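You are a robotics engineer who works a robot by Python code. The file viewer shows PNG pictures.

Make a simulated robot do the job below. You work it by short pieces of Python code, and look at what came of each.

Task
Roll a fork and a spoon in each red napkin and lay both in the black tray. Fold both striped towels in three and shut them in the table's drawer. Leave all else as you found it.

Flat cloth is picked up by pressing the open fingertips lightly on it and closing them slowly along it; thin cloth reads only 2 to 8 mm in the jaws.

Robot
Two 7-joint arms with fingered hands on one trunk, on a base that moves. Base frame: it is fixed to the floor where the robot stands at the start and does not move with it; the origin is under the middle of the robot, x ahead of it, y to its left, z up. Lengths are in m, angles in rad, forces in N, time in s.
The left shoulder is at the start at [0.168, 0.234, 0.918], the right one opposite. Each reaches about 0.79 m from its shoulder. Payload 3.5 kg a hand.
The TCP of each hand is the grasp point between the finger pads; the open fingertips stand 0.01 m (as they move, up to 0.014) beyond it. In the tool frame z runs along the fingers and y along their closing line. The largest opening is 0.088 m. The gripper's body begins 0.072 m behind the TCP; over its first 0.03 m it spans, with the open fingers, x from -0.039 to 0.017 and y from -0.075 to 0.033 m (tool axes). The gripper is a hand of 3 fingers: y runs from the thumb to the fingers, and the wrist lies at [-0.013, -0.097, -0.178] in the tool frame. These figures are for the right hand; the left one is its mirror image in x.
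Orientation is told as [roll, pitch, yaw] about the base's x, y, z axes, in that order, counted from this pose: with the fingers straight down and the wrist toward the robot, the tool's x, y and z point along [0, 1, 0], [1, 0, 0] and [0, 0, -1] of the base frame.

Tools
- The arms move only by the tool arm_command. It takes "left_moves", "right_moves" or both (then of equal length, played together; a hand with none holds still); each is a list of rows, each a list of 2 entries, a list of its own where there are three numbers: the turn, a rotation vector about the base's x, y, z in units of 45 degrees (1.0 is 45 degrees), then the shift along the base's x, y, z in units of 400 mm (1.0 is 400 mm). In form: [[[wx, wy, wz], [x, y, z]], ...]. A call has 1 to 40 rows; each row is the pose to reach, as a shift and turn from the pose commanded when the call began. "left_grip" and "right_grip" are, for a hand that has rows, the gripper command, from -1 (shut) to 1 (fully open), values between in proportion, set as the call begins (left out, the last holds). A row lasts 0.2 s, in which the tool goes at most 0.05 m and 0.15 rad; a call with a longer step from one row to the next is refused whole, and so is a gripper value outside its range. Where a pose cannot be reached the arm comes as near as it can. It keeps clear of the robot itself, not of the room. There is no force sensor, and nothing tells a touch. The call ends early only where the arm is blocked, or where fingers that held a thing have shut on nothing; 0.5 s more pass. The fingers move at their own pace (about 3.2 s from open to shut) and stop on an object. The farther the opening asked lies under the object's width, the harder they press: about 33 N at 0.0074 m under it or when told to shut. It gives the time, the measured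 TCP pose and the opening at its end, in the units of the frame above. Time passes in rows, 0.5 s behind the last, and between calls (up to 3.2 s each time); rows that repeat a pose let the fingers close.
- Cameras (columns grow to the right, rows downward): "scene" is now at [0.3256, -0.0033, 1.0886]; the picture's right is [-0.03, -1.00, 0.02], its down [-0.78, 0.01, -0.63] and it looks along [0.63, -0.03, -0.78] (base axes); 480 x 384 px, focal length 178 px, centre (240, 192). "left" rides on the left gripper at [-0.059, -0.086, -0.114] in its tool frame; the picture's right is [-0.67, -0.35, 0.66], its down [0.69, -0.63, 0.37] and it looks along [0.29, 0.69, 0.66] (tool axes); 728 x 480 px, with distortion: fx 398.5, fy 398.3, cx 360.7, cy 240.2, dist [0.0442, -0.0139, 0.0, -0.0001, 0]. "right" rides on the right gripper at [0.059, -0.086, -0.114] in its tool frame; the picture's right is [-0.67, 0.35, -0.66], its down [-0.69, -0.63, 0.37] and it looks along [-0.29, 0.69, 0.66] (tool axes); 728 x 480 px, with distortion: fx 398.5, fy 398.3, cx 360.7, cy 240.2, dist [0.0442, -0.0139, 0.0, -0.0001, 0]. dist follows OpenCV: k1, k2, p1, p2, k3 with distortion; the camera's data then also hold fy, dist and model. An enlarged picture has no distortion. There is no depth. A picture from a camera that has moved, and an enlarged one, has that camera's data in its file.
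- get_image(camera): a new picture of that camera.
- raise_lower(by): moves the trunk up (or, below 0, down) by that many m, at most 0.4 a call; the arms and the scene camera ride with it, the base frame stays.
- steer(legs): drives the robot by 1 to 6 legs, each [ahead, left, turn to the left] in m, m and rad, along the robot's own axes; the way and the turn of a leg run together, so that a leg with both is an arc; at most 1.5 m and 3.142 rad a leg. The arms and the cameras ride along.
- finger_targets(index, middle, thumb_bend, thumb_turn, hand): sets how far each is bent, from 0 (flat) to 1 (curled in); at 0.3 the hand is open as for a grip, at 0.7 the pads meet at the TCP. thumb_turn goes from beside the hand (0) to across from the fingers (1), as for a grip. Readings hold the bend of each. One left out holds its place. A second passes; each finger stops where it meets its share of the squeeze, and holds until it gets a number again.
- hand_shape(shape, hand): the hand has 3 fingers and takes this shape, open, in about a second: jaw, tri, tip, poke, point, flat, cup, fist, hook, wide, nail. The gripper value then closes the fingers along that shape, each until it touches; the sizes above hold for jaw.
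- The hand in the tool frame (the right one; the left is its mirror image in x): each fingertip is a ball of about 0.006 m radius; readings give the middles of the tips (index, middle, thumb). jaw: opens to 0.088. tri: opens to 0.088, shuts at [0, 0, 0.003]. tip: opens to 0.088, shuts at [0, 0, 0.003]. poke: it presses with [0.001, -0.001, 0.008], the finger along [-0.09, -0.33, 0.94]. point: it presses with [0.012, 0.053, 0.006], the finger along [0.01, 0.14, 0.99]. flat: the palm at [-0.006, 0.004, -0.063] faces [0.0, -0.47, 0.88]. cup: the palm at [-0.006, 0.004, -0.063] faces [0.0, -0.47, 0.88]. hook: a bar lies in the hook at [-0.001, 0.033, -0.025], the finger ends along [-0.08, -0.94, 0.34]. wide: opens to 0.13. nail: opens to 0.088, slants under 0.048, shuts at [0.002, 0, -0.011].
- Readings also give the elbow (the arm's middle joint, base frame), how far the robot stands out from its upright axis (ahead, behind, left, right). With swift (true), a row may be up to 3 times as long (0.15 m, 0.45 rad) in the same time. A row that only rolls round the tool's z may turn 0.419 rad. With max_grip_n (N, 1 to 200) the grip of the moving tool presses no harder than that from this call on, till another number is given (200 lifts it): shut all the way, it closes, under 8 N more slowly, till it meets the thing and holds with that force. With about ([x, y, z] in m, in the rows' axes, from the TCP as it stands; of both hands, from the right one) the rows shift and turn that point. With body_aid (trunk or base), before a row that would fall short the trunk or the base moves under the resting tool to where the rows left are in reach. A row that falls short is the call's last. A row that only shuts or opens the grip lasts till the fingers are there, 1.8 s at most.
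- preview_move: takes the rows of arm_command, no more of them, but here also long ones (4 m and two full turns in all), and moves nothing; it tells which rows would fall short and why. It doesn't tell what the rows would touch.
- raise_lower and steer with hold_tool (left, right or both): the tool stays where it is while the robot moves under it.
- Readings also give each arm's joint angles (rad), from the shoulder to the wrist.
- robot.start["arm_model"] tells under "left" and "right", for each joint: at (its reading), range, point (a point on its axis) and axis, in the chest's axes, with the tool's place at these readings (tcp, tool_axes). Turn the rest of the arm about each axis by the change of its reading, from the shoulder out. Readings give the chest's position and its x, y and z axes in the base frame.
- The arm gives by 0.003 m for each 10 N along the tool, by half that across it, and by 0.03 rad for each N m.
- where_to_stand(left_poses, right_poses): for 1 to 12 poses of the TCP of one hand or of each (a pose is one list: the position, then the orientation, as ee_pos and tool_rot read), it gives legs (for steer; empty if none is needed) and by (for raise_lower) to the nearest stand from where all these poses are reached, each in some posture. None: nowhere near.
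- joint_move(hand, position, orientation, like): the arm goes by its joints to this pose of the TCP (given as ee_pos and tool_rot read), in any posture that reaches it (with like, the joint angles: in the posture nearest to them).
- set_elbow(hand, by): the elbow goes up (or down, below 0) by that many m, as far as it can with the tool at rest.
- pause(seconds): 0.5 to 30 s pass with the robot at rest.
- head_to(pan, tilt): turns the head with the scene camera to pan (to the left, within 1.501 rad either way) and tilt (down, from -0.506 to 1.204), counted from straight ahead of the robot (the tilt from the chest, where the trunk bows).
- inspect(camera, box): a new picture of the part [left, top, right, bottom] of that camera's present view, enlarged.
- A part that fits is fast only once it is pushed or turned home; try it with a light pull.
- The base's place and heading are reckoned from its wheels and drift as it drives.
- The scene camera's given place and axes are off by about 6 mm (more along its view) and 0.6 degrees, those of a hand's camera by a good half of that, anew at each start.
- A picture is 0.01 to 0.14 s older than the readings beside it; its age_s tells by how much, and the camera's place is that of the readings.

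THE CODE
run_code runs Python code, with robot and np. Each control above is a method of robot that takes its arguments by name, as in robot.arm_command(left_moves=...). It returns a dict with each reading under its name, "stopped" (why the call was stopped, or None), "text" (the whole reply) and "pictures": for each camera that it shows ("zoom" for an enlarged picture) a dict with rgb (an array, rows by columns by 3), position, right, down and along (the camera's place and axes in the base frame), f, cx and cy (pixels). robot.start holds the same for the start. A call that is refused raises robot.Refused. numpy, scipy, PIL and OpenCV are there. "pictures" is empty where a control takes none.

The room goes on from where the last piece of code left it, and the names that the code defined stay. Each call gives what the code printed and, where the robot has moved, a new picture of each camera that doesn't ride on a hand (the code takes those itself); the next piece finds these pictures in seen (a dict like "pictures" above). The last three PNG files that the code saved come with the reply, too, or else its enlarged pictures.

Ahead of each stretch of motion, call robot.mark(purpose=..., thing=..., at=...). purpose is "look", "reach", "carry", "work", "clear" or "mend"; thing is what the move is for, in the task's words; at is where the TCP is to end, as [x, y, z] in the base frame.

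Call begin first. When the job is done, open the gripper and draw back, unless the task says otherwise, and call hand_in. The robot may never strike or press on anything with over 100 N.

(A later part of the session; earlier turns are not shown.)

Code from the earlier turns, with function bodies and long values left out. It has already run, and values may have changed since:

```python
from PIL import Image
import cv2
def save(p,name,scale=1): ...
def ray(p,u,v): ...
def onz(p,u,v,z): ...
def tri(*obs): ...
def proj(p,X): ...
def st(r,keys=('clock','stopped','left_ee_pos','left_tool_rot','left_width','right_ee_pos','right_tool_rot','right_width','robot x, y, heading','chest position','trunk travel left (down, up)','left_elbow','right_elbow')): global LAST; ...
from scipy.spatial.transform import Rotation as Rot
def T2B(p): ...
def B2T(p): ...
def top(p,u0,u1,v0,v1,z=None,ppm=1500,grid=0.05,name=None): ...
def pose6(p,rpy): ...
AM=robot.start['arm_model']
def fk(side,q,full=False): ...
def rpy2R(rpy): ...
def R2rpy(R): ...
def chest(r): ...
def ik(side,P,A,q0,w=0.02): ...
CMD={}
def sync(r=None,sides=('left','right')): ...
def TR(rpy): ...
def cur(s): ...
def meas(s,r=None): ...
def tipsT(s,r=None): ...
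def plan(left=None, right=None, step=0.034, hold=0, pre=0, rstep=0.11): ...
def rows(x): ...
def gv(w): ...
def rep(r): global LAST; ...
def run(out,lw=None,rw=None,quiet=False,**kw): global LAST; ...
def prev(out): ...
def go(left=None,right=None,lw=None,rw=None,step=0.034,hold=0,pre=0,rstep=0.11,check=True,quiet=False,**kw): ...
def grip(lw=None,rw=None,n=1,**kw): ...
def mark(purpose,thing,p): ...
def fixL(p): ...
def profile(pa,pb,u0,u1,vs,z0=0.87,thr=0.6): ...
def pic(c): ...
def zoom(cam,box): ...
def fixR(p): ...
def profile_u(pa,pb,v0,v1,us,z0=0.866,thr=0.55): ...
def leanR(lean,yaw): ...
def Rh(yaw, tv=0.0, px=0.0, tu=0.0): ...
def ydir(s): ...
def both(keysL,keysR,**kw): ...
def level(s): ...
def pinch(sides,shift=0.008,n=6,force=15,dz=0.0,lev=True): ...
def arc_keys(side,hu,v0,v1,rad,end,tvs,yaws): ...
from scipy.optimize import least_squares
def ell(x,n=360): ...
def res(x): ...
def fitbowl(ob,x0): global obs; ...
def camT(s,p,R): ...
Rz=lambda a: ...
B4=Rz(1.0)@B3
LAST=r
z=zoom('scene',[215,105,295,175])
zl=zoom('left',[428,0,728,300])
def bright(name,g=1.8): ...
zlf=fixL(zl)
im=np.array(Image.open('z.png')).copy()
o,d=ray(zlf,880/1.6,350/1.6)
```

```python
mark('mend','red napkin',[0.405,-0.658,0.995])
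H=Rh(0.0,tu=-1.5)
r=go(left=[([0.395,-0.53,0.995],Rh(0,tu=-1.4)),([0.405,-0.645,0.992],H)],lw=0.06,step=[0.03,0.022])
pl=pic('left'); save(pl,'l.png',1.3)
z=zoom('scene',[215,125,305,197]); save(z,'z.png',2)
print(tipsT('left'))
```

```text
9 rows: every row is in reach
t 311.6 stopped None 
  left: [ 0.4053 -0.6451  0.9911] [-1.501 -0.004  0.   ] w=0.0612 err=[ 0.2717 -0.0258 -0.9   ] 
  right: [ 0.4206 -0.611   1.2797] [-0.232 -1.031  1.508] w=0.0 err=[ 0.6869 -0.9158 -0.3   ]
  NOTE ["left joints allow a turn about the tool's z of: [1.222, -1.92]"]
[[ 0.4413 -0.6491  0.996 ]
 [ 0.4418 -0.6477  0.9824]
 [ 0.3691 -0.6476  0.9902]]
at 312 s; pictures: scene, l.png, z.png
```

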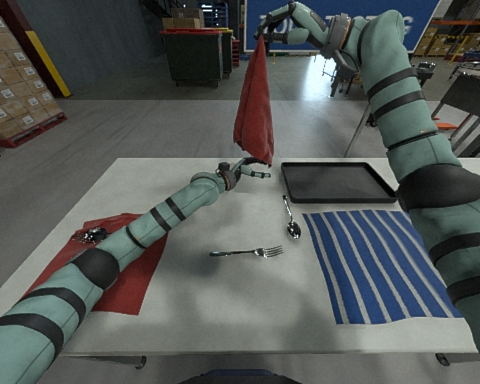

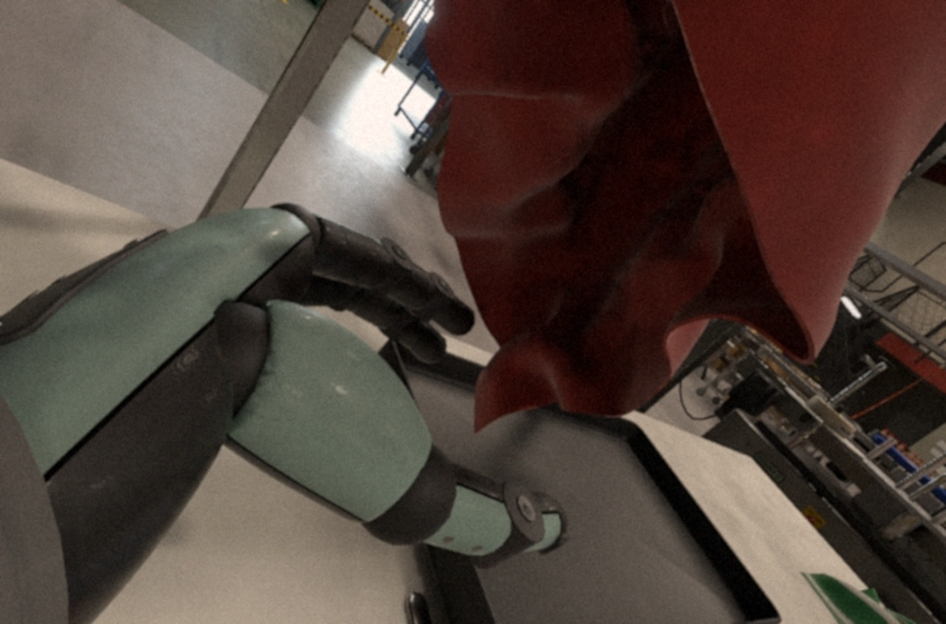

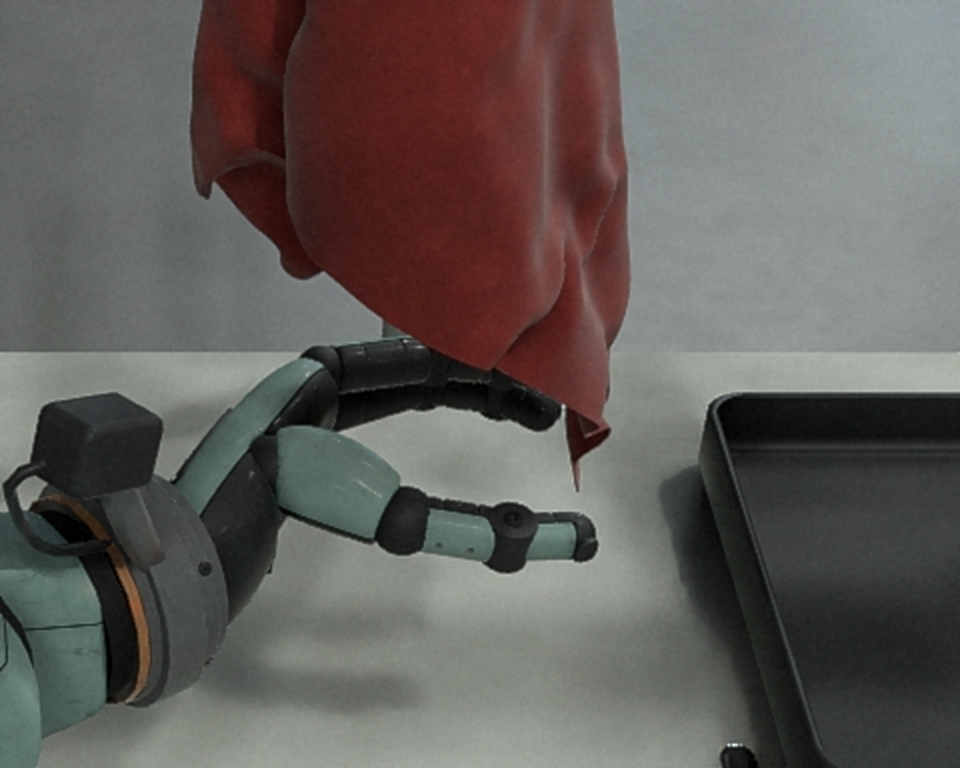

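```python
plf=fixL(pl)
for n,a,b in [('tip',(577,490),(477,432)),('zig',(608,432),(560,405)),('l',(567,420),(490,365)),('low',(592,430),(625,414))]:
    t=tri((z,a[0]/2,a[1]/2),(plf,b[0]/1.3,b[1]/1.3)); print(n,B2T(t[0]),t[1])
```

```text
tip [ 0.4062 -0.6539  0.9784] [0.0017, 0.0017]
zig [ 0.3951 -0.6579  1.0059] [0.0013, 0.0013]
l [ 0.4176 -0.6502  0.9957] [0.0021, 0.0021]
low [ 0.3748 -0.6488  1.0218] [0.0024, 0.0024]
at 312 s; pictures: none, as the robot has not moved
```

```python
H2=Rz(0.65)@Rh(0.0,tu=-1.5)
r=go(left=[([0.407,-0.653,0.993],H2)],lw=0.05,quiet=True)
print(tipsT('left'))
z=zoom('scene',[215,125,305,197]); save(z,'z0.png',2)
r=grip(lw=0,n=1,max_grip_n=20)
print(r['left_fingertips'],r['left_bend'])
pl=pic('left'); save(pl,'l.png',1.3)
z=zoom('scene',[215,125,305,197]); save(z,'z.png',2)
```

```text
6 rows: every row is in reach
t 313.3 stopped stopped in row 3 (left hand): the arm was blocked; the commanded pose is now the measured one 
  left: [ 0.4047 -0.6461  0.9932] [-1.496 -0.005  0.065] w=0.0394 err=[-3.033   6.5919  0.2   ] 
  right: [ 0.4196 -0.6114  1.2799] [-0.232 -1.031  1.508] w=0.0 err=[-0.2131 -1.4158 -0.1   ]
  NOTE ["left joints allow a turn about the tool's z of: [1.396, -1.92]", 'stopped in row 3 (left hand): the arm was blocked; the commanded pose is now the measured one']
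Traceback (most recent call last):
  File "code133", line 3, in <module>
    r=go(left=[([0.407,-0.653,0.993],H2)],lw=0.05,quiet=True)
  File "code15", line 67, in go
    if r['stopped']: raise RuntimeError('stopped: '+str(r['stopped']))
                     ^^^^^^^^^^^^^^^^^^^^^^^^^^^^^^^^^^^^^^^^^^^^^^^^^
RuntimeError: stopped: stopped in row 3 (left hand): the arm was blocked; the commanded pose is now the measured one
at 313 s; pictures: scene
```

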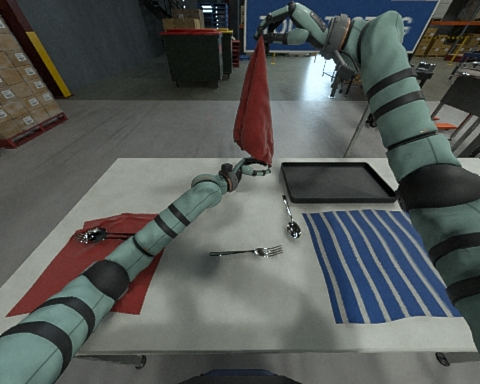

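```python
print(B2T(LAST['left_elbow']),LAST['left_joint angles'] if 'left_joint angles' in LAST else LAST['text'])
z=zoom('scene',[0,170,240,362]); save(z,'z.png',2)
pl=pic('left'); save(pl,'l.png',1.3)
```

```text
[ 0.0928 -0.281   0.925 ] [1.031, 0.361, -0.59, 1.438, 0.942, -0.436, 1.58]
at 315 s; pictures: z.png, l.png
```

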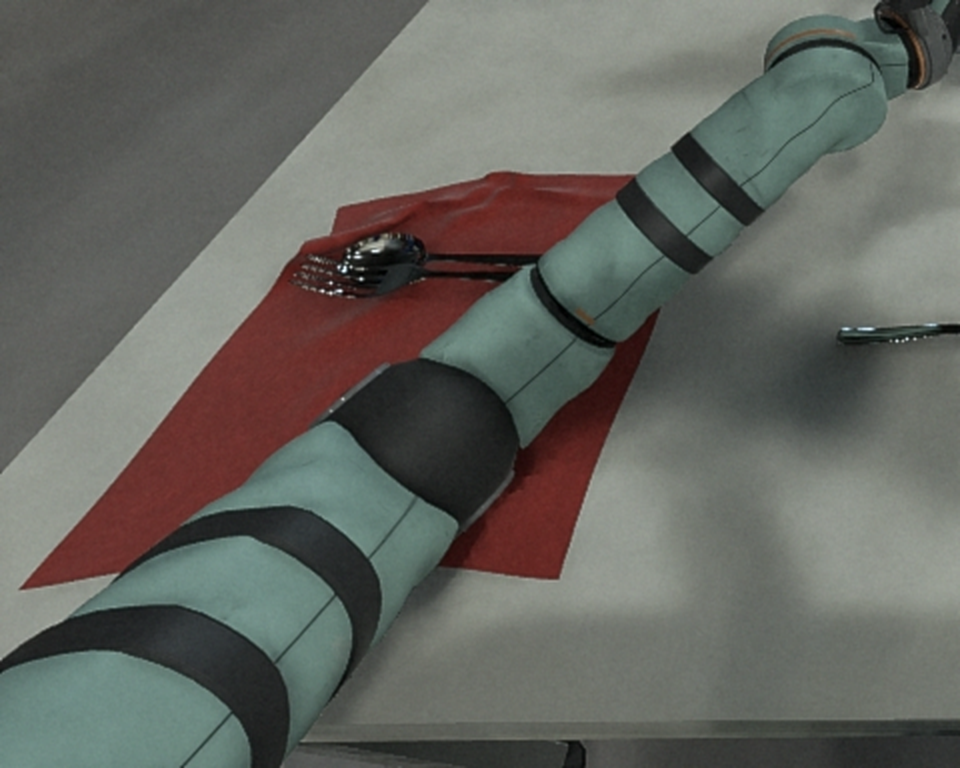

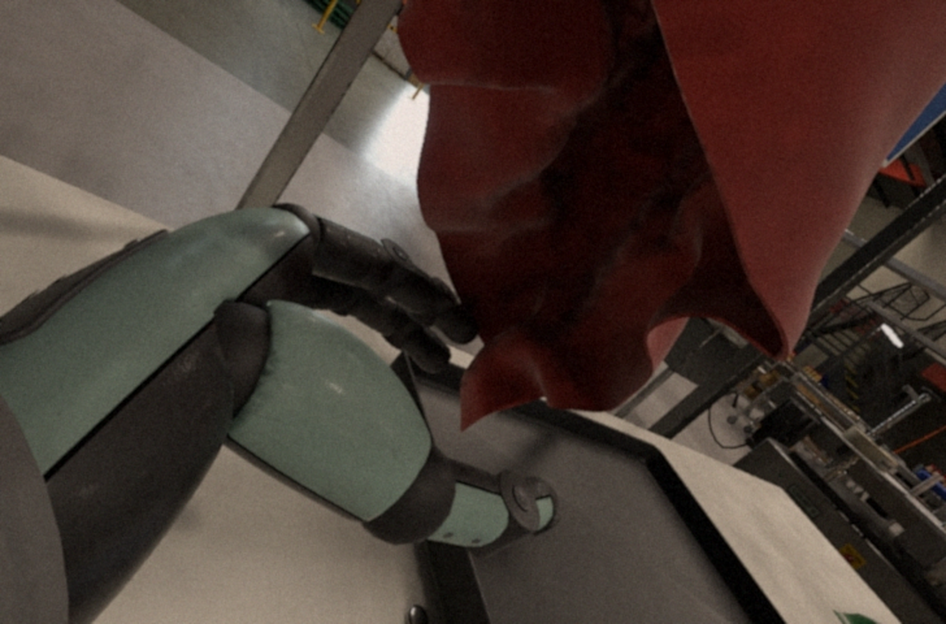

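```python
mark('mend','red napkin',[0.405,-0.646,0.993])
r=robot.set_elbow(hand='left',by=0.12); rep(r); sync(r,['left']); print(B2T(r['left_elbow']),r['left_joint angles'])
```

```text
t 316.4 stopped None 
  left: [ 0.4054 -0.6454  0.9934] [-1.496 -0.005  0.063] w=0.0495 err=[0.6 0.8 0.2] 
  right: [ 0.4206 -0.611   1.2798] [-0.232 -1.031  1.508] w=0.0 err=[ 0.6869 -0.9158 -0.2   ]
  NOTE ['left hand out of reach, approached as far as the arm can: row 1']
[ 0.129  -0.2379  1.013 ] [1.309, 0.623, -1.11, 1.456, -0.112, -0.232, 3.005]
at 316 s; pictures: scene
```

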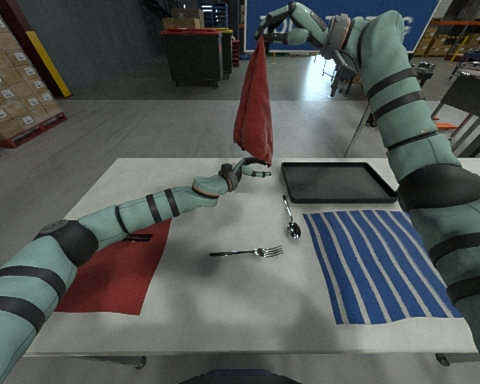

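```python
print(AM['left']['range'])
H2=Rz(-0.45)@Rh(0.0,tu=-1.45)
r=go(left=[([0.409,-0.653,0.991],H2)],lw=0.058,rstep=0.09)
print(tipsT('left'),B2T(r['left_elbow']),r['left_joint angles'])
pl=pic('left'); save(pl,'l.png',1.3)
z=zoom('scene',[215,125,305,197]); save(z,'z.png',2)
```

```text
[[-1.15192, 2.96706], [-0.40143, 2.56563], [-2.56563, 2.56563], [0.03491, 2.51327], [-2.86234, 2.86234], [-2.86234, 2.86234], [-3.00197, 3.00197]]
6 rows: every row is in reach
t 319.0 stopped None 
  left: [ 0.4086 -0.6524  0.9915] [-1.445  0.002 -0.445] w=0.0566 err=[-0.4198  0.5624  0.5   ] 
  right: [ 0.4207 -0.611   1.2797] [-0.232 -1.031  1.508] w=0.0 err=[ 0.7869 -0.9158 -0.3   ]
  NOTE ["left joints allow a turn about the tool's z of: [0.349, -0.349]"]
[[ 0.4388 -0.6706  0.9964]
 [ 0.4394 -0.6692  0.9824]
 [ 0.3757 -0.6391  0.9912]] [ 0.1528 -0.302   1.063 ] [1.553, 0.476, -1.365, 0.81, -0.168, 0.827, 2.66]
at 319 s; pictures: scene, l.png, z.png
```

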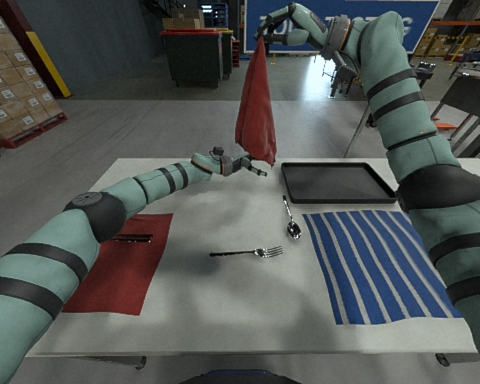

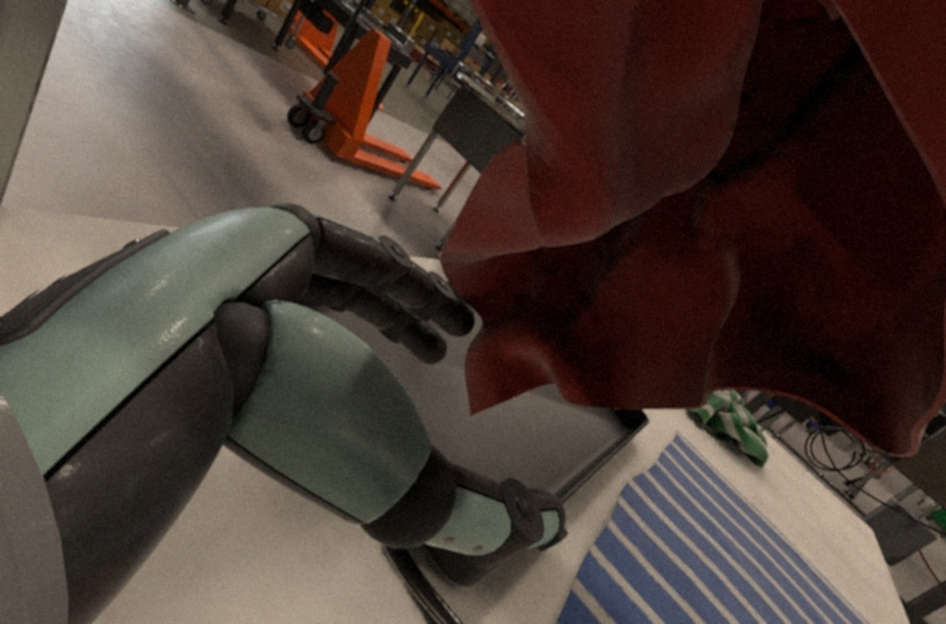

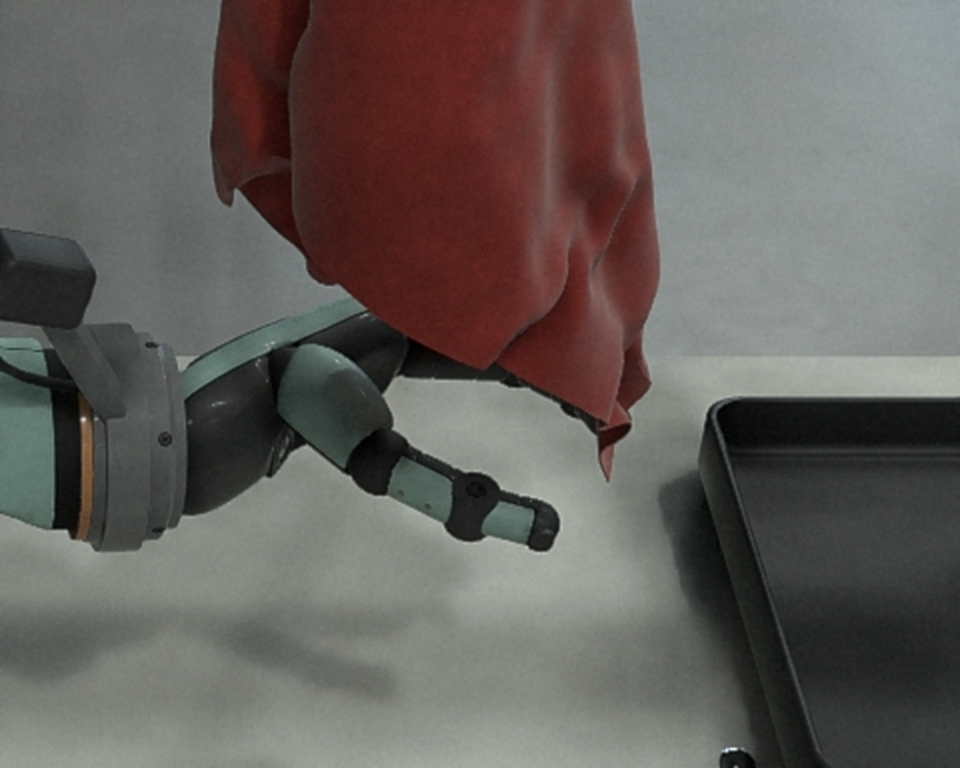

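```python
r=go(left=[([0.411,-0.657,0.990],H2)],lw=0.082,hold=2,quiet=True)
print(tipsT('left'))
pl=pic('left'); save(pl,'l.png',1.3)
z=zoom('scene',[215,125,305,197]); save(z,'z.png',2)
```

```text
3 rows: every row is in reach
[[ 0.4498 -0.6794  0.9947]
 [ 0.4525 -0.6777  0.9806]
 [ 0.3669 -0.6381  0.9903]]
at 321 s; pictures: scene, l.png, z.png
```

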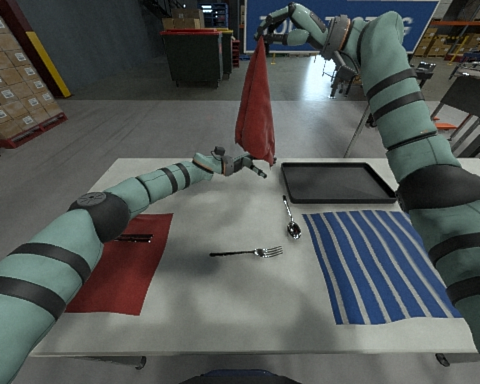

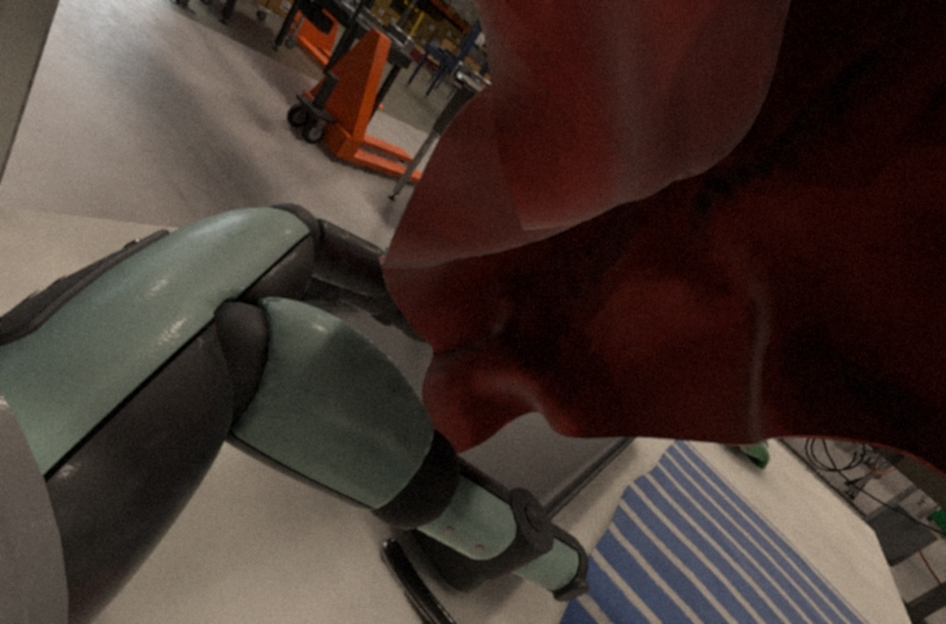

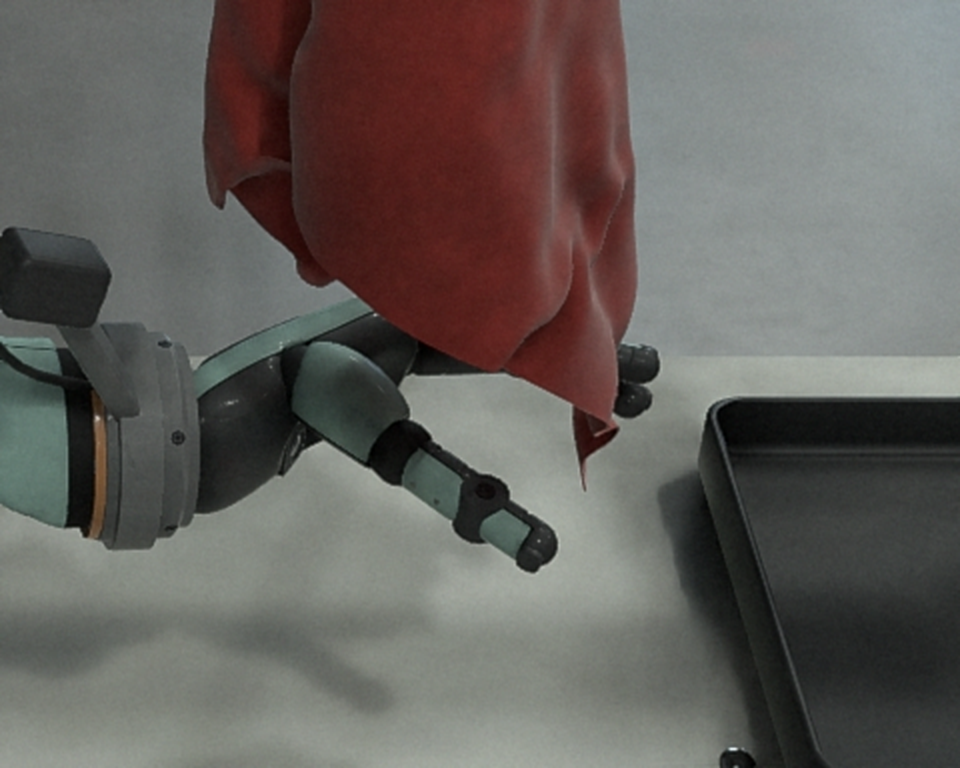

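```python
r=go(left=[([0.408,-0.655,0.993],H2)],lw=0,hold=9,max_grip_n=20)
print(r['left_fingertips'],r['left_bend'])
pl=pic('left'); save(pl,'l.png',1.3)
z=zoom('scene',[215,125,305,197]); save(z,'z.png',2)
```

```text
10 rows: every row is in reach
t 326.4 stopped None 
  left: [ 0.4079 -0.6544  0.9934] [-1.445  0.004 -0.445] w=0.0406 err=[-0.1559  0.5639  0.4   ] 
  right: [ 0.4207 -0.611   1.2797] [-0.232 -1.031  1.508] w=0.0 err=[ 0.7869 -0.9158 -0.3   ]
  NOTE ["left joints allow a turn about the tool's z of: [0.349, -0.349]"]
[[-0.0049, 0.047, 0.0031], [0.0087, 0.0129, 0.0029], [0.0, -0.0213, 0.0037]] [0.32, 0.64, 0.52, 1.0]
at 327 s; pictures: scene, l.png, z.png
```

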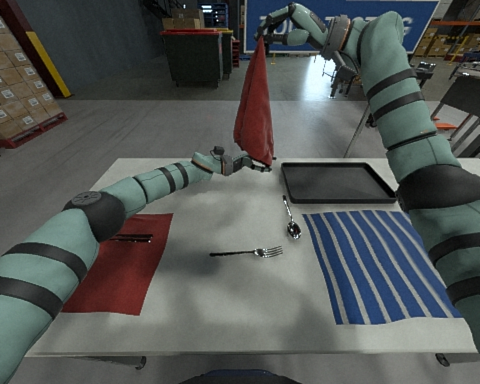

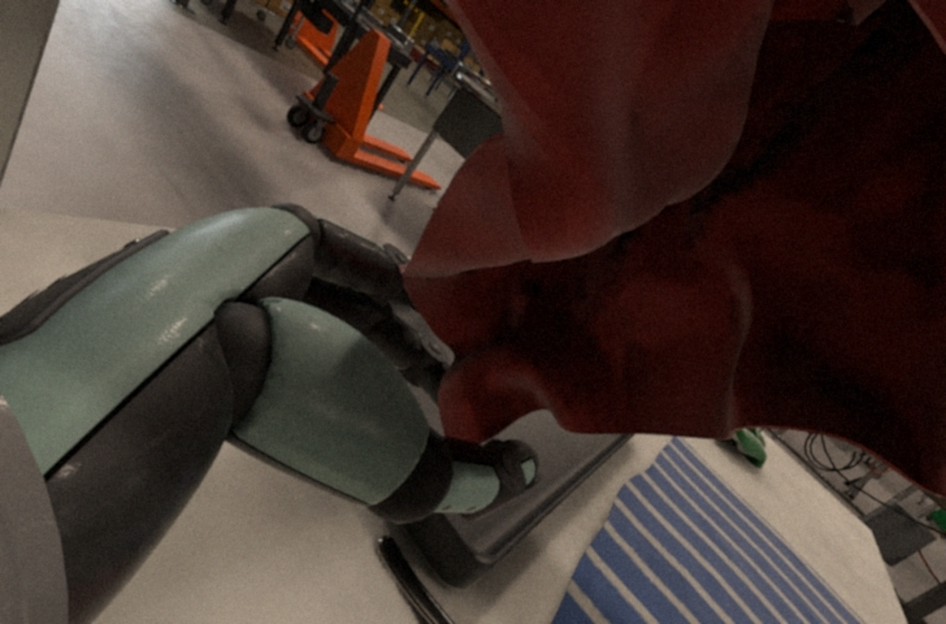

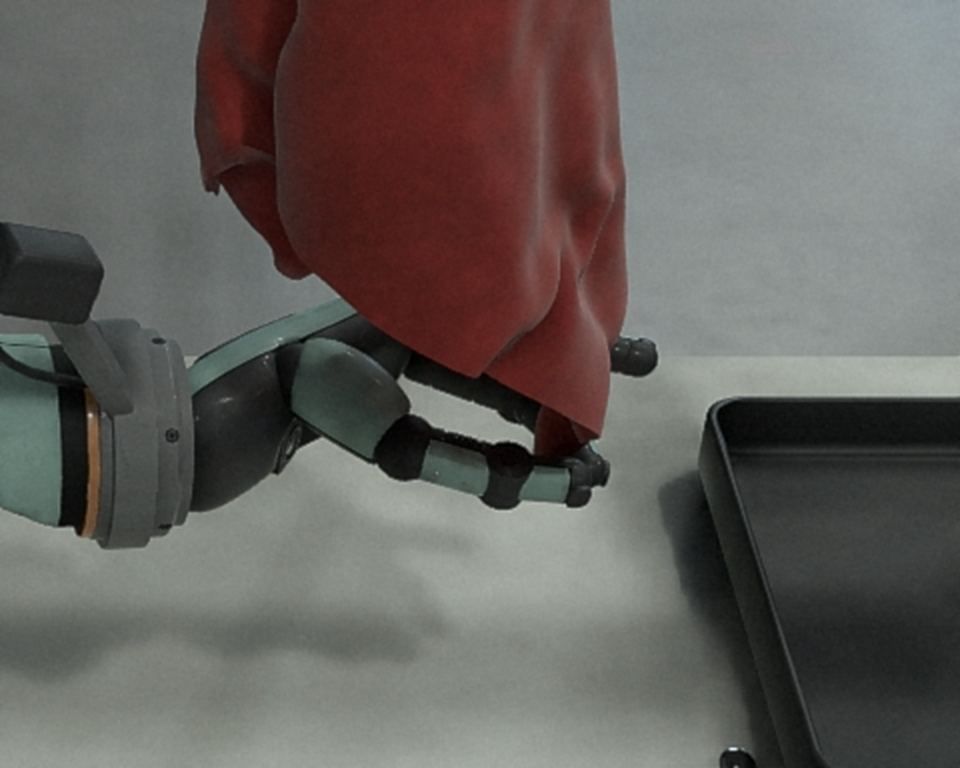

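```python
r=robot.pause(seconds=1.0); rep(r); print(r['left_fingertips'],r['left_bend'])
pl=pic('left'); save(pl,'l.png',1.3)
z=zoom('scene',[235,145,295,193]); save(z,'z.png',2)
```

```text
t 328.1 stopped None 
  left: [ 0.4079 -0.6544  0.9934] [-1.445  0.004 -0.445] w=0.0129 err=[-0.1559  0.5639  0.4   ] 
  right: [ 0.4207 -0.611   1.2797] [-0.232 -1.031  1.508] w=0.0 err=[ 0.7869 -0.9158 -0.3   ]
[[-0.0049, 0.047, 0.0031], [0.0084, -0.0008, 0.0041], [0.0002, -0.0052, 0.0036]] [0.32, 0.71, 0.72, 1.0]
at 329 s; pictures: scene, l.png, z.png
```

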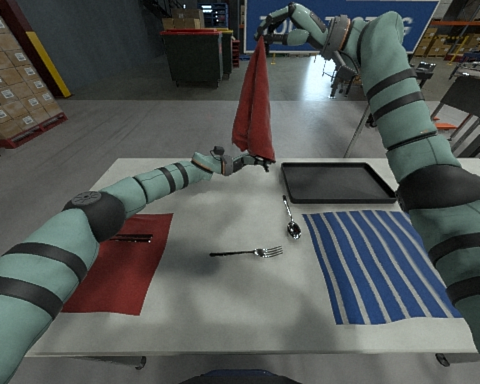

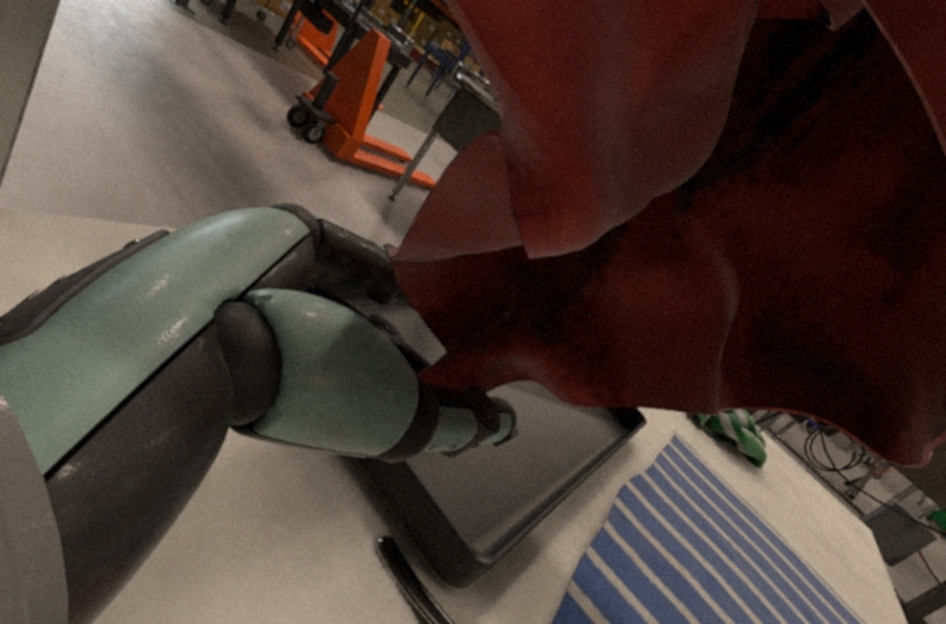

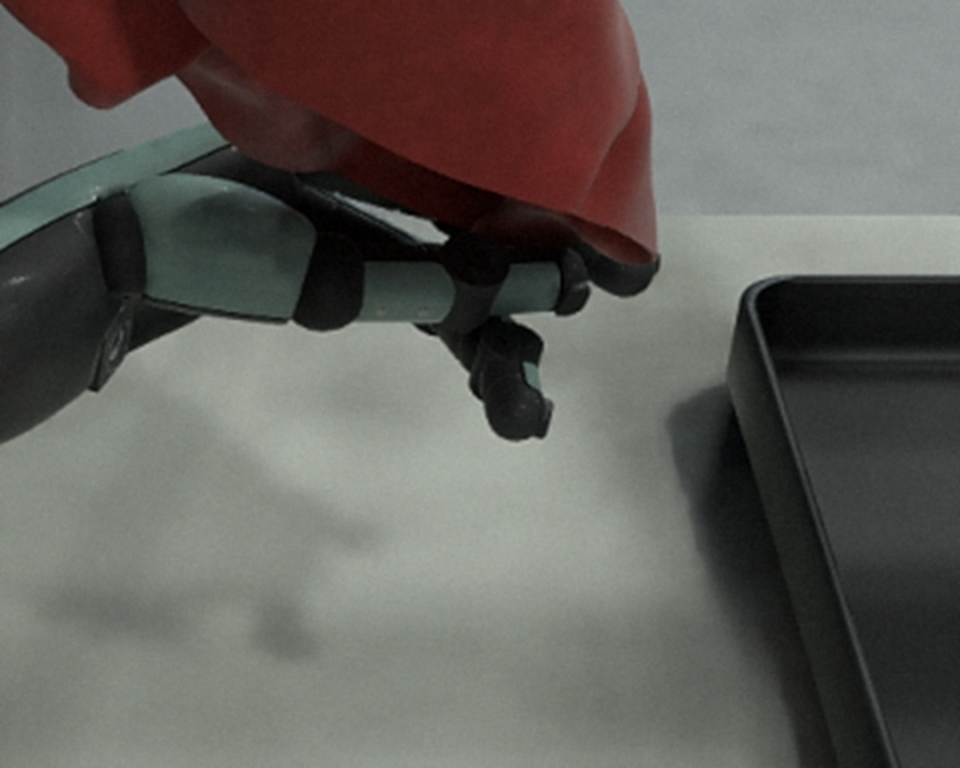

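```python
r=robot.pause(seconds=1.0); rep(r); print(r['left_fingertips'],r['left_bend'])
pl=pic('left'); save(pl,'l.png',1.3)
z=zoom('scene',[235,145,295,193]); save(z,'z.png',2)
```

```text
t 331.7 stopped None 
  left: [ 0.4079 -0.6544  0.9934] [-1.445  0.004 -0.445] w=0.0074 err=[-0.1559  0.5639  0.4   ] 
  right: [ 0.4207 -0.611   1.2797] [-0.232 -1.031  1.508] w=0.0 err=[ 0.7869 -0.9158 -0.3   ]
[[-0.0044, 0.028, 0.0057], [0.0082, -0.0103, -0.0018], [-0.0034, 0.0195, -0.0059]] [0.48, 0.75, 0.7, 1.0]
at 332 s; pictures: scene, l.png, z.png
```

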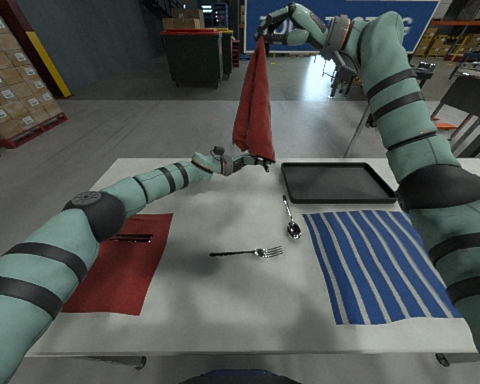

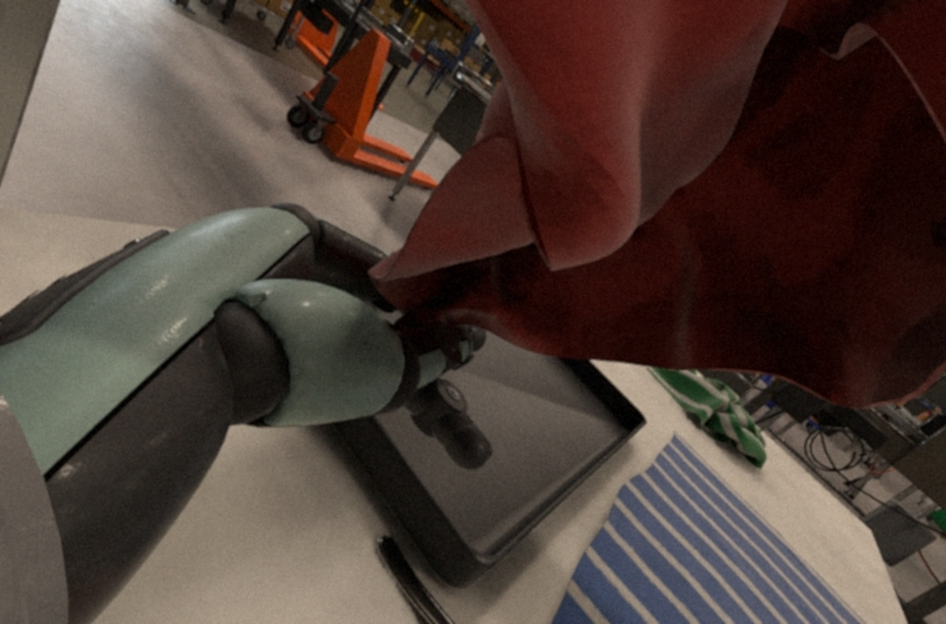

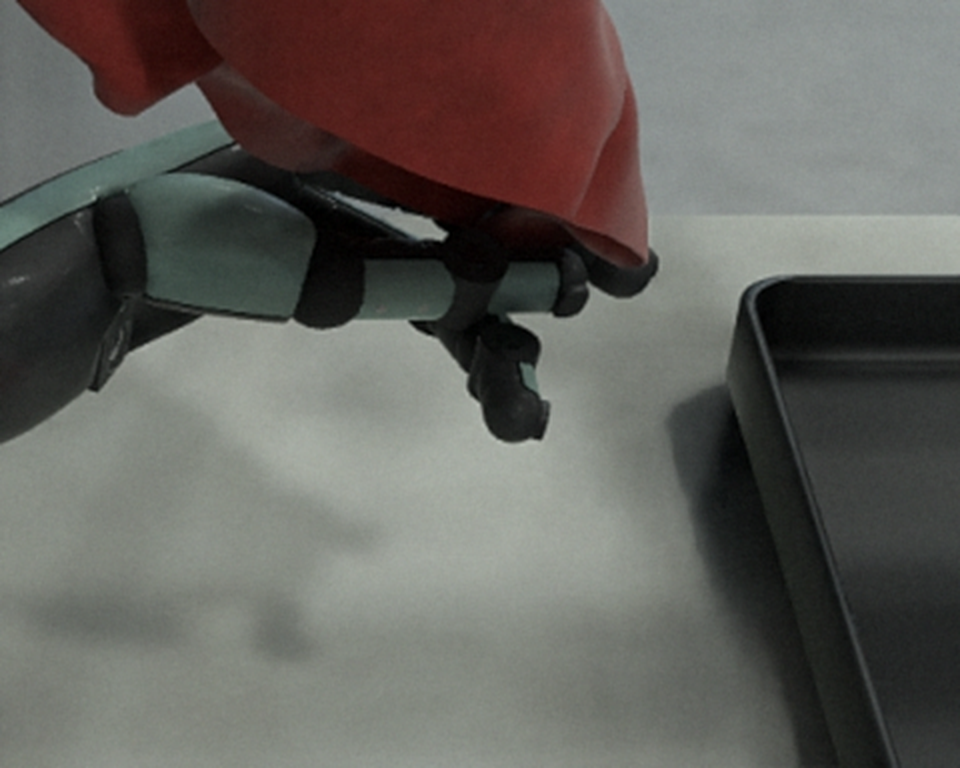

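```python
mark('mend','red napkin',[0.40,-0.55,1.09])
r=go(left=[([0.40,-0.55,1.09],Rz(0.2)@Rh(0.0,tu=-1.45))],right=[([0.42,-0.66,1.26],B4)],rstep=0.1,step=0.02)
print(r['left_fingertips'],B2T(r['left_elbow']),r['left_joint angles'])
z=zoom('scene',[160,20,340,164]); save(z,'z.png',2)
pl=pic('left'); save(pl,'l.png',1)
```

```text
8 rows: every row is in reach
t 333.8 stopped None 
  left: [ 0.3995 -0.5492  1.0908] [-1.445 -0.     0.196] w=0.0074 err=[-0.5604  0.7754  0.8   ] 
  right: [ 0.4204 -0.6604  1.2594] [-0.232 -1.031  1.508] w=0.0 err=[ 0.4496 -0.3461 -0.6   ]
  NOTE ["left joints allow a turn about the tool's z of: [2.443, -1.92]", "right joints allow a turn about the tool's z of: [2.967, -0.349]"]
[[-0.0044, 0.028, 0.0057], [0.0082, -0.0103, -0.0018], [-0.0034, 0.0195, -0.0059]] [ 0.1052 -0.1556  1.077 ] [1.375, 0.963, -1.009, 1.773, 0.538, -0.469, 2.667]
at 335 s; pictures: scene, z.png, l.png
```

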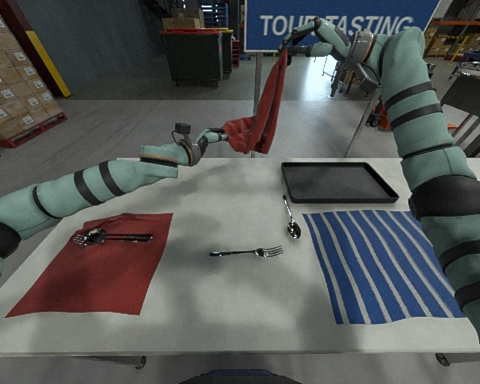

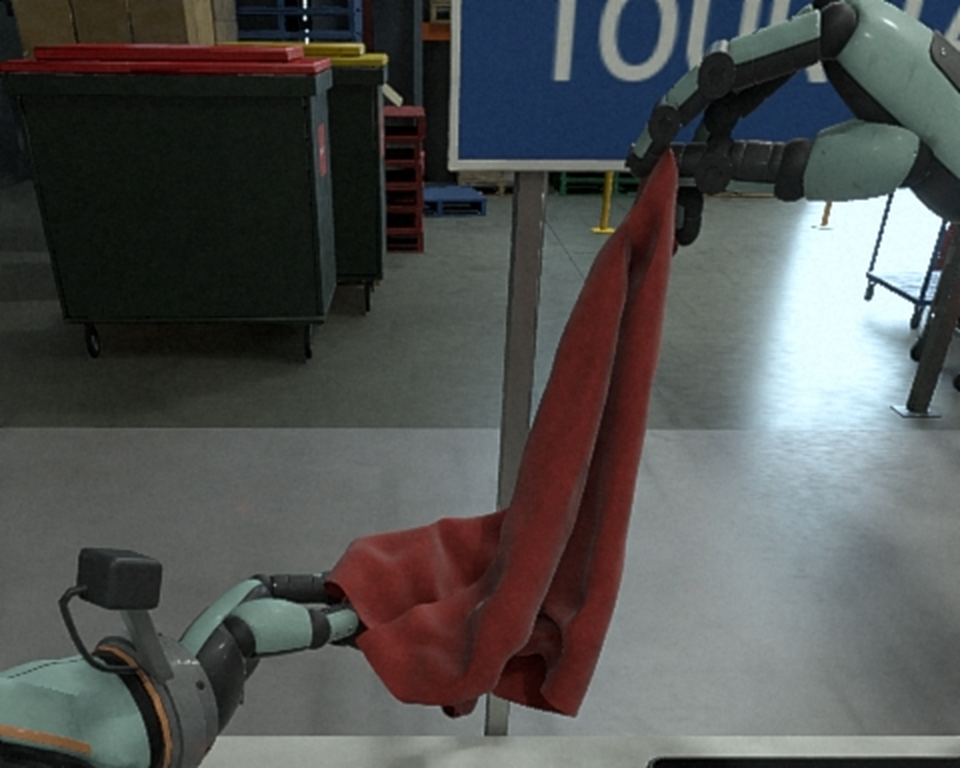

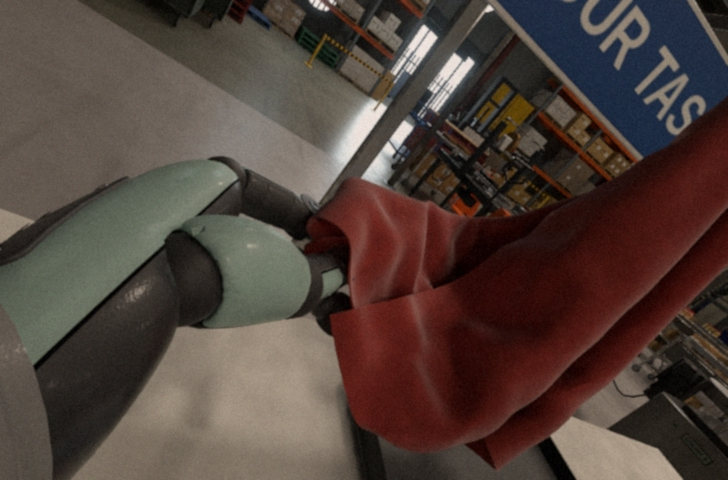

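```python
mark('mend','red napkin',[0.39,-0.43,1.17])
B5=Rh(1.2,tu=0.7)
r=go(left=[([0.39,-0.43,1.17],Rh(0.0,tu=-1.0))],right=[([0.42,-0.765,1.16],B5)],step=0.02)
print(r['left_fingertips'],B2T(r['left_elbow']),B2T(r['right_elbow']),r['left_joint angles'])
z=zoom('scene',[160,30,340,174]); save(z,'z.png',2)
pl=pic('left'); save(pl,'l.png',1)
pr=pic('right'); save(pr,'r.png',1)
```

```text
8 rows: every row is in reach
t 337.3 stopped None 
  left: [ 0.389  -0.4293  1.171 ] [-0.998 -0.005  0.002] w=0.0074 err=[-1.0568  0.6155  1.    ] 
  right: [ 0.4204 -0.7645  1.1602] [ 0.292 -0.642  1.103] w=0.0 err=[0.3012 0.5604 0.2   ]
  NOTE ["left joints allow a turn about the tool's z of: [1.92, 0.0]", "right joints allow a turn about the tool's z of: [2.618, 0.0]"]
[[-0.0044, 0.028, 0.0057], [0.0082, -0.0103, -0.0018], [-0.0035, 0.0193, -0.0061]] [ 0.0217 -0.1902  1.336 ] [ 0.1308 -0.9105  1.125 ] [2.634, 1.093, -2.567, 1.553, 0.447, 0.508, 2.752]
at 338 s; pictures: scene, z.png, l.png, r.png
```

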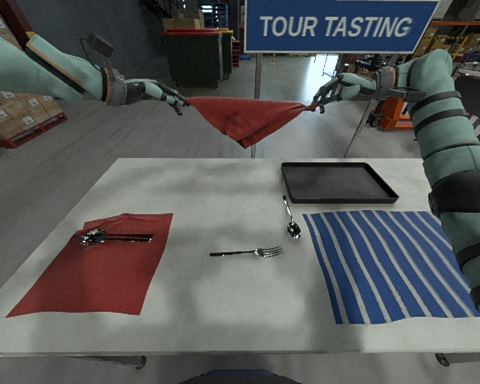

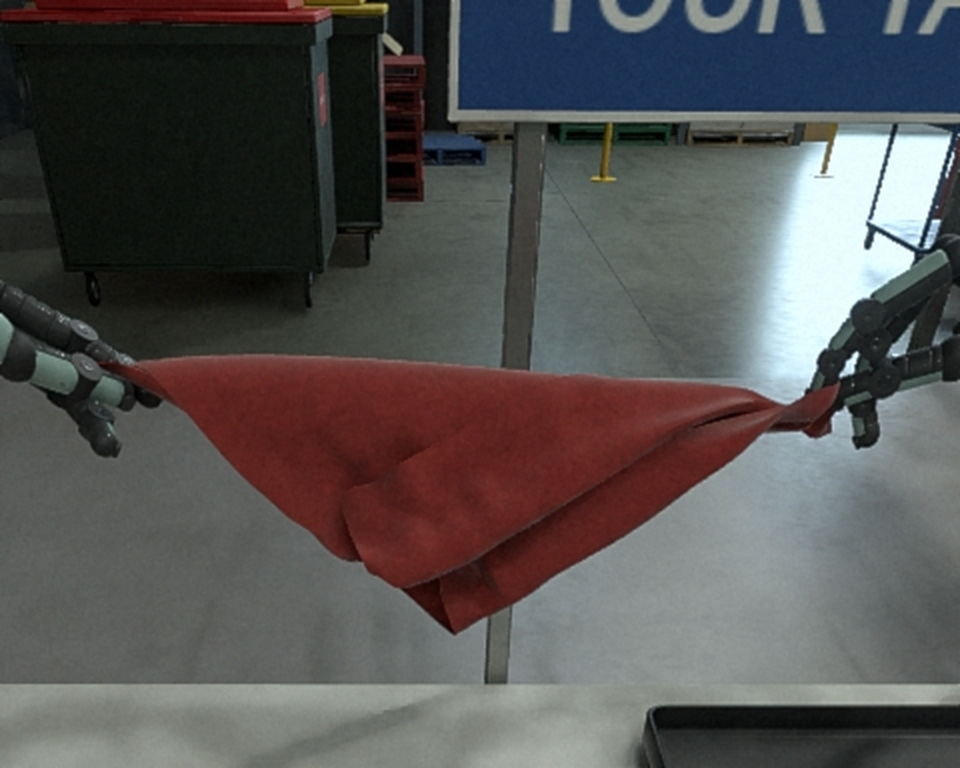

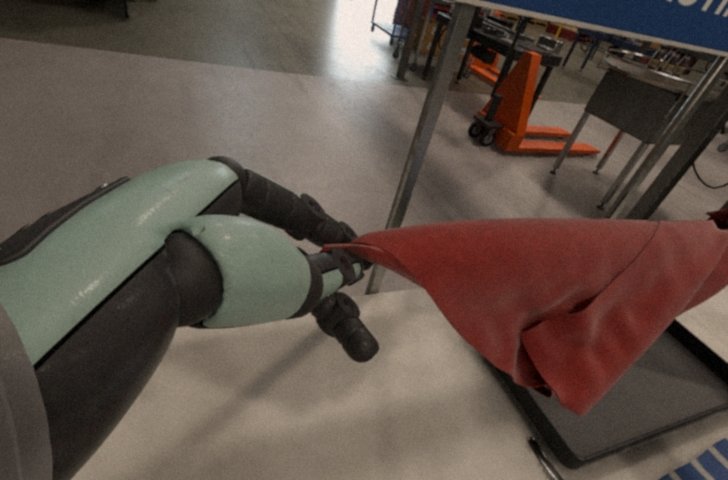

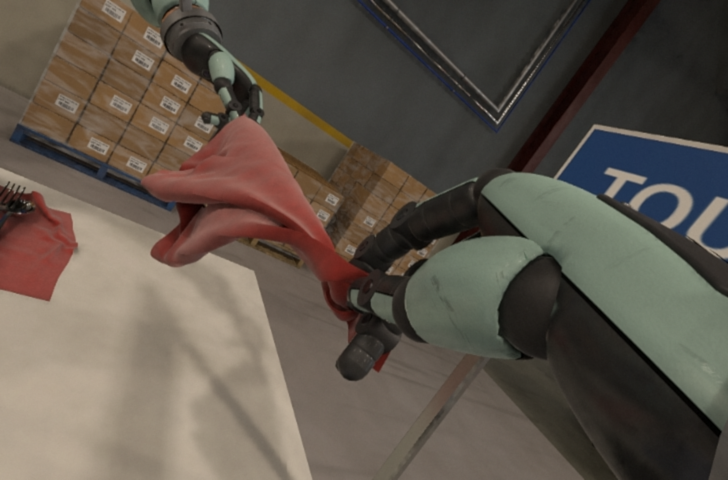

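```python
def toChest(P,R,r=None):
    r=r or LAST; c=np.array(r['chest position']); C=np.array(r['chest axes']).T
    return C.T@(P-c),C.T@R
def elbowT(side,q,r=None):
    r=r or LAST; c=np.array(r['chest position']); C=np.array(r['chest axes']).T
    return B2T(c+C@fk(side,q,True)[2][3])
q=np.array(LAST['left_joint angles']); print(elbowT('left',q))
P,A=toChest(*CMD['left'])
def sweep(side,P,A,q,j3s):
    lo,hi=np.array(AM[side]['range']).T
    for j3 in j3s:
        def f(x):
            p,a=fk(side,x); return np.r_[(p-P)*10,Rot.from_matrix(a@A.T).as_rotvec()*2,(x[2]-j3),0.01*(x-q)]
        q=least_squares(f,q).x; print(round(j3,2),q.round(2),elbowT(side,q).round(3))
sweep('left',P,A,q,np.arange(-2.5,-0.3,0.15))
```

```text
[ 0.0217 -0.1903  1.3357]
-2.5 [ 2.58  1.11 -2.5   1.52  0.35  0.5   2.83] [ 0.029 -0.186  1.326]
-2.35 [ 2.5   1.17 -2.35  1.53  0.08  0.47  3.05] [ 0.031 -0.169  1.311]
-2.2 [ 2.42  1.22 -2.2   1.53 -0.18  0.46  3.26] [ 0.034 -0.156  1.295]
-2.05 [ 2.33  1.26 -2.05  1.54 -0.43  0.48  3.44] [ 0.037 -0.145  1.28 ]
-1.9 [ 2.23  1.28 -1.9   1.54 -0.64  0.51  3.58] [ 0.041 -0.136  1.265]
-1.75 [ 2.13  1.3  -1.75  1.54 -0.82  0.55  3.69] [ 0.045 -0.129  1.25 ]
-1.6 [ 2.03  1.31 -1.6   1.54 -0.97  0.6   3.78] [ 0.049 -0.124  1.235]
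-1.45 [ 1.93  1.3  -1.45  1.54 -1.11  0.66  3.84] [ 0.053 -0.12   1.219]
-1.3 [ 1.83  1.29 -1.3   1.54 -1.24  0.72  3.89] [ 0.057 -0.118  1.203]
-1.15 [ 1.73  1.27 -1.15  1.54 -1.36  0.79  3.92] [ 0.063 -0.116  1.187]
-1.0 [ 1.64  1.24 -1.    1.53 -1.47  0.87  3.93] [ 0.068 -0.117  1.169]
-0.85 [ 1.55  1.19 -0.85  1.53 -1.59  0.96  3.94] [ 0.075 -0.119  1.15 ]
-0.7 [ 1.47  1.13 -0.7   1.53 -1.72  1.06  3.93] [ 0.082 -0.124  1.13 ]
-0.55 [ 1.4   1.06 -0.55  1.52 -1.85  1.18  3.9 ] [ 0.09  -0.133  1.108]
-0.4 [ 1.34  0.97 -0.4   1.52 -2.    1.31  3.85] [ 0.099 -0.146  1.086]
at 338 s; pictures: none, as the robot has not moved
```

```python
plf=fixL(pl);prf=fixR(pr)
pl_=tipsT('left')[[0,2]].mean(0); pr_=tipsT('right')[[0,2]].mean(0); print(pl_,pr_,np.linalg.norm(pl_-pr_))
for n,ob in [('near',[(z,400/2,587/2),(prf,142,184)]),('far',[(z,455/2,632/2),(prf,168,265)]),('far-l',[(z,455/2,632/2),(plf,583,413)]),('near-l',[(z,400/2,587/2),(plf,583,413)])]:
    t=tri(*ob); q=B2T(t[0]); print(n,q,t[1],np.linalg.norm(q-pl_),np.linalg.norm(q-pr_))
zr=zoom('right',[100,90,420,330]); save(zr,'r.png',1.5); bright('r.png',1.3)
zl=zoom('left',[420,200,728,430]); save(zl,'l.png',1.5); bright('l.png',1.6)
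```

```text
[ 0.4127 -0.4312  1.1745] [ 0.4236 -0.7501  1.1722] 0.319059459177144
near [ 0.3492 -0.5507  1.1102] [0.0001, 0.0001] 0.1497963329503432 0.2216704609428769
far [ 0.3888 -0.5768  1.0672] [0.0014, 0.0014] 0.1824214038838963 0.2055383864741882
far-l [ 0.3586 -0.577   1.0844] [0.0019, 0.0019] 0.17979542282825692 0.20463137314926858
near-l [ 0.3518 -0.551   1.1097] [0.0007, 0.0007] 0.14920233277799164 0.22064044068596145
at 338 s; pictures: r.png, l.png
```

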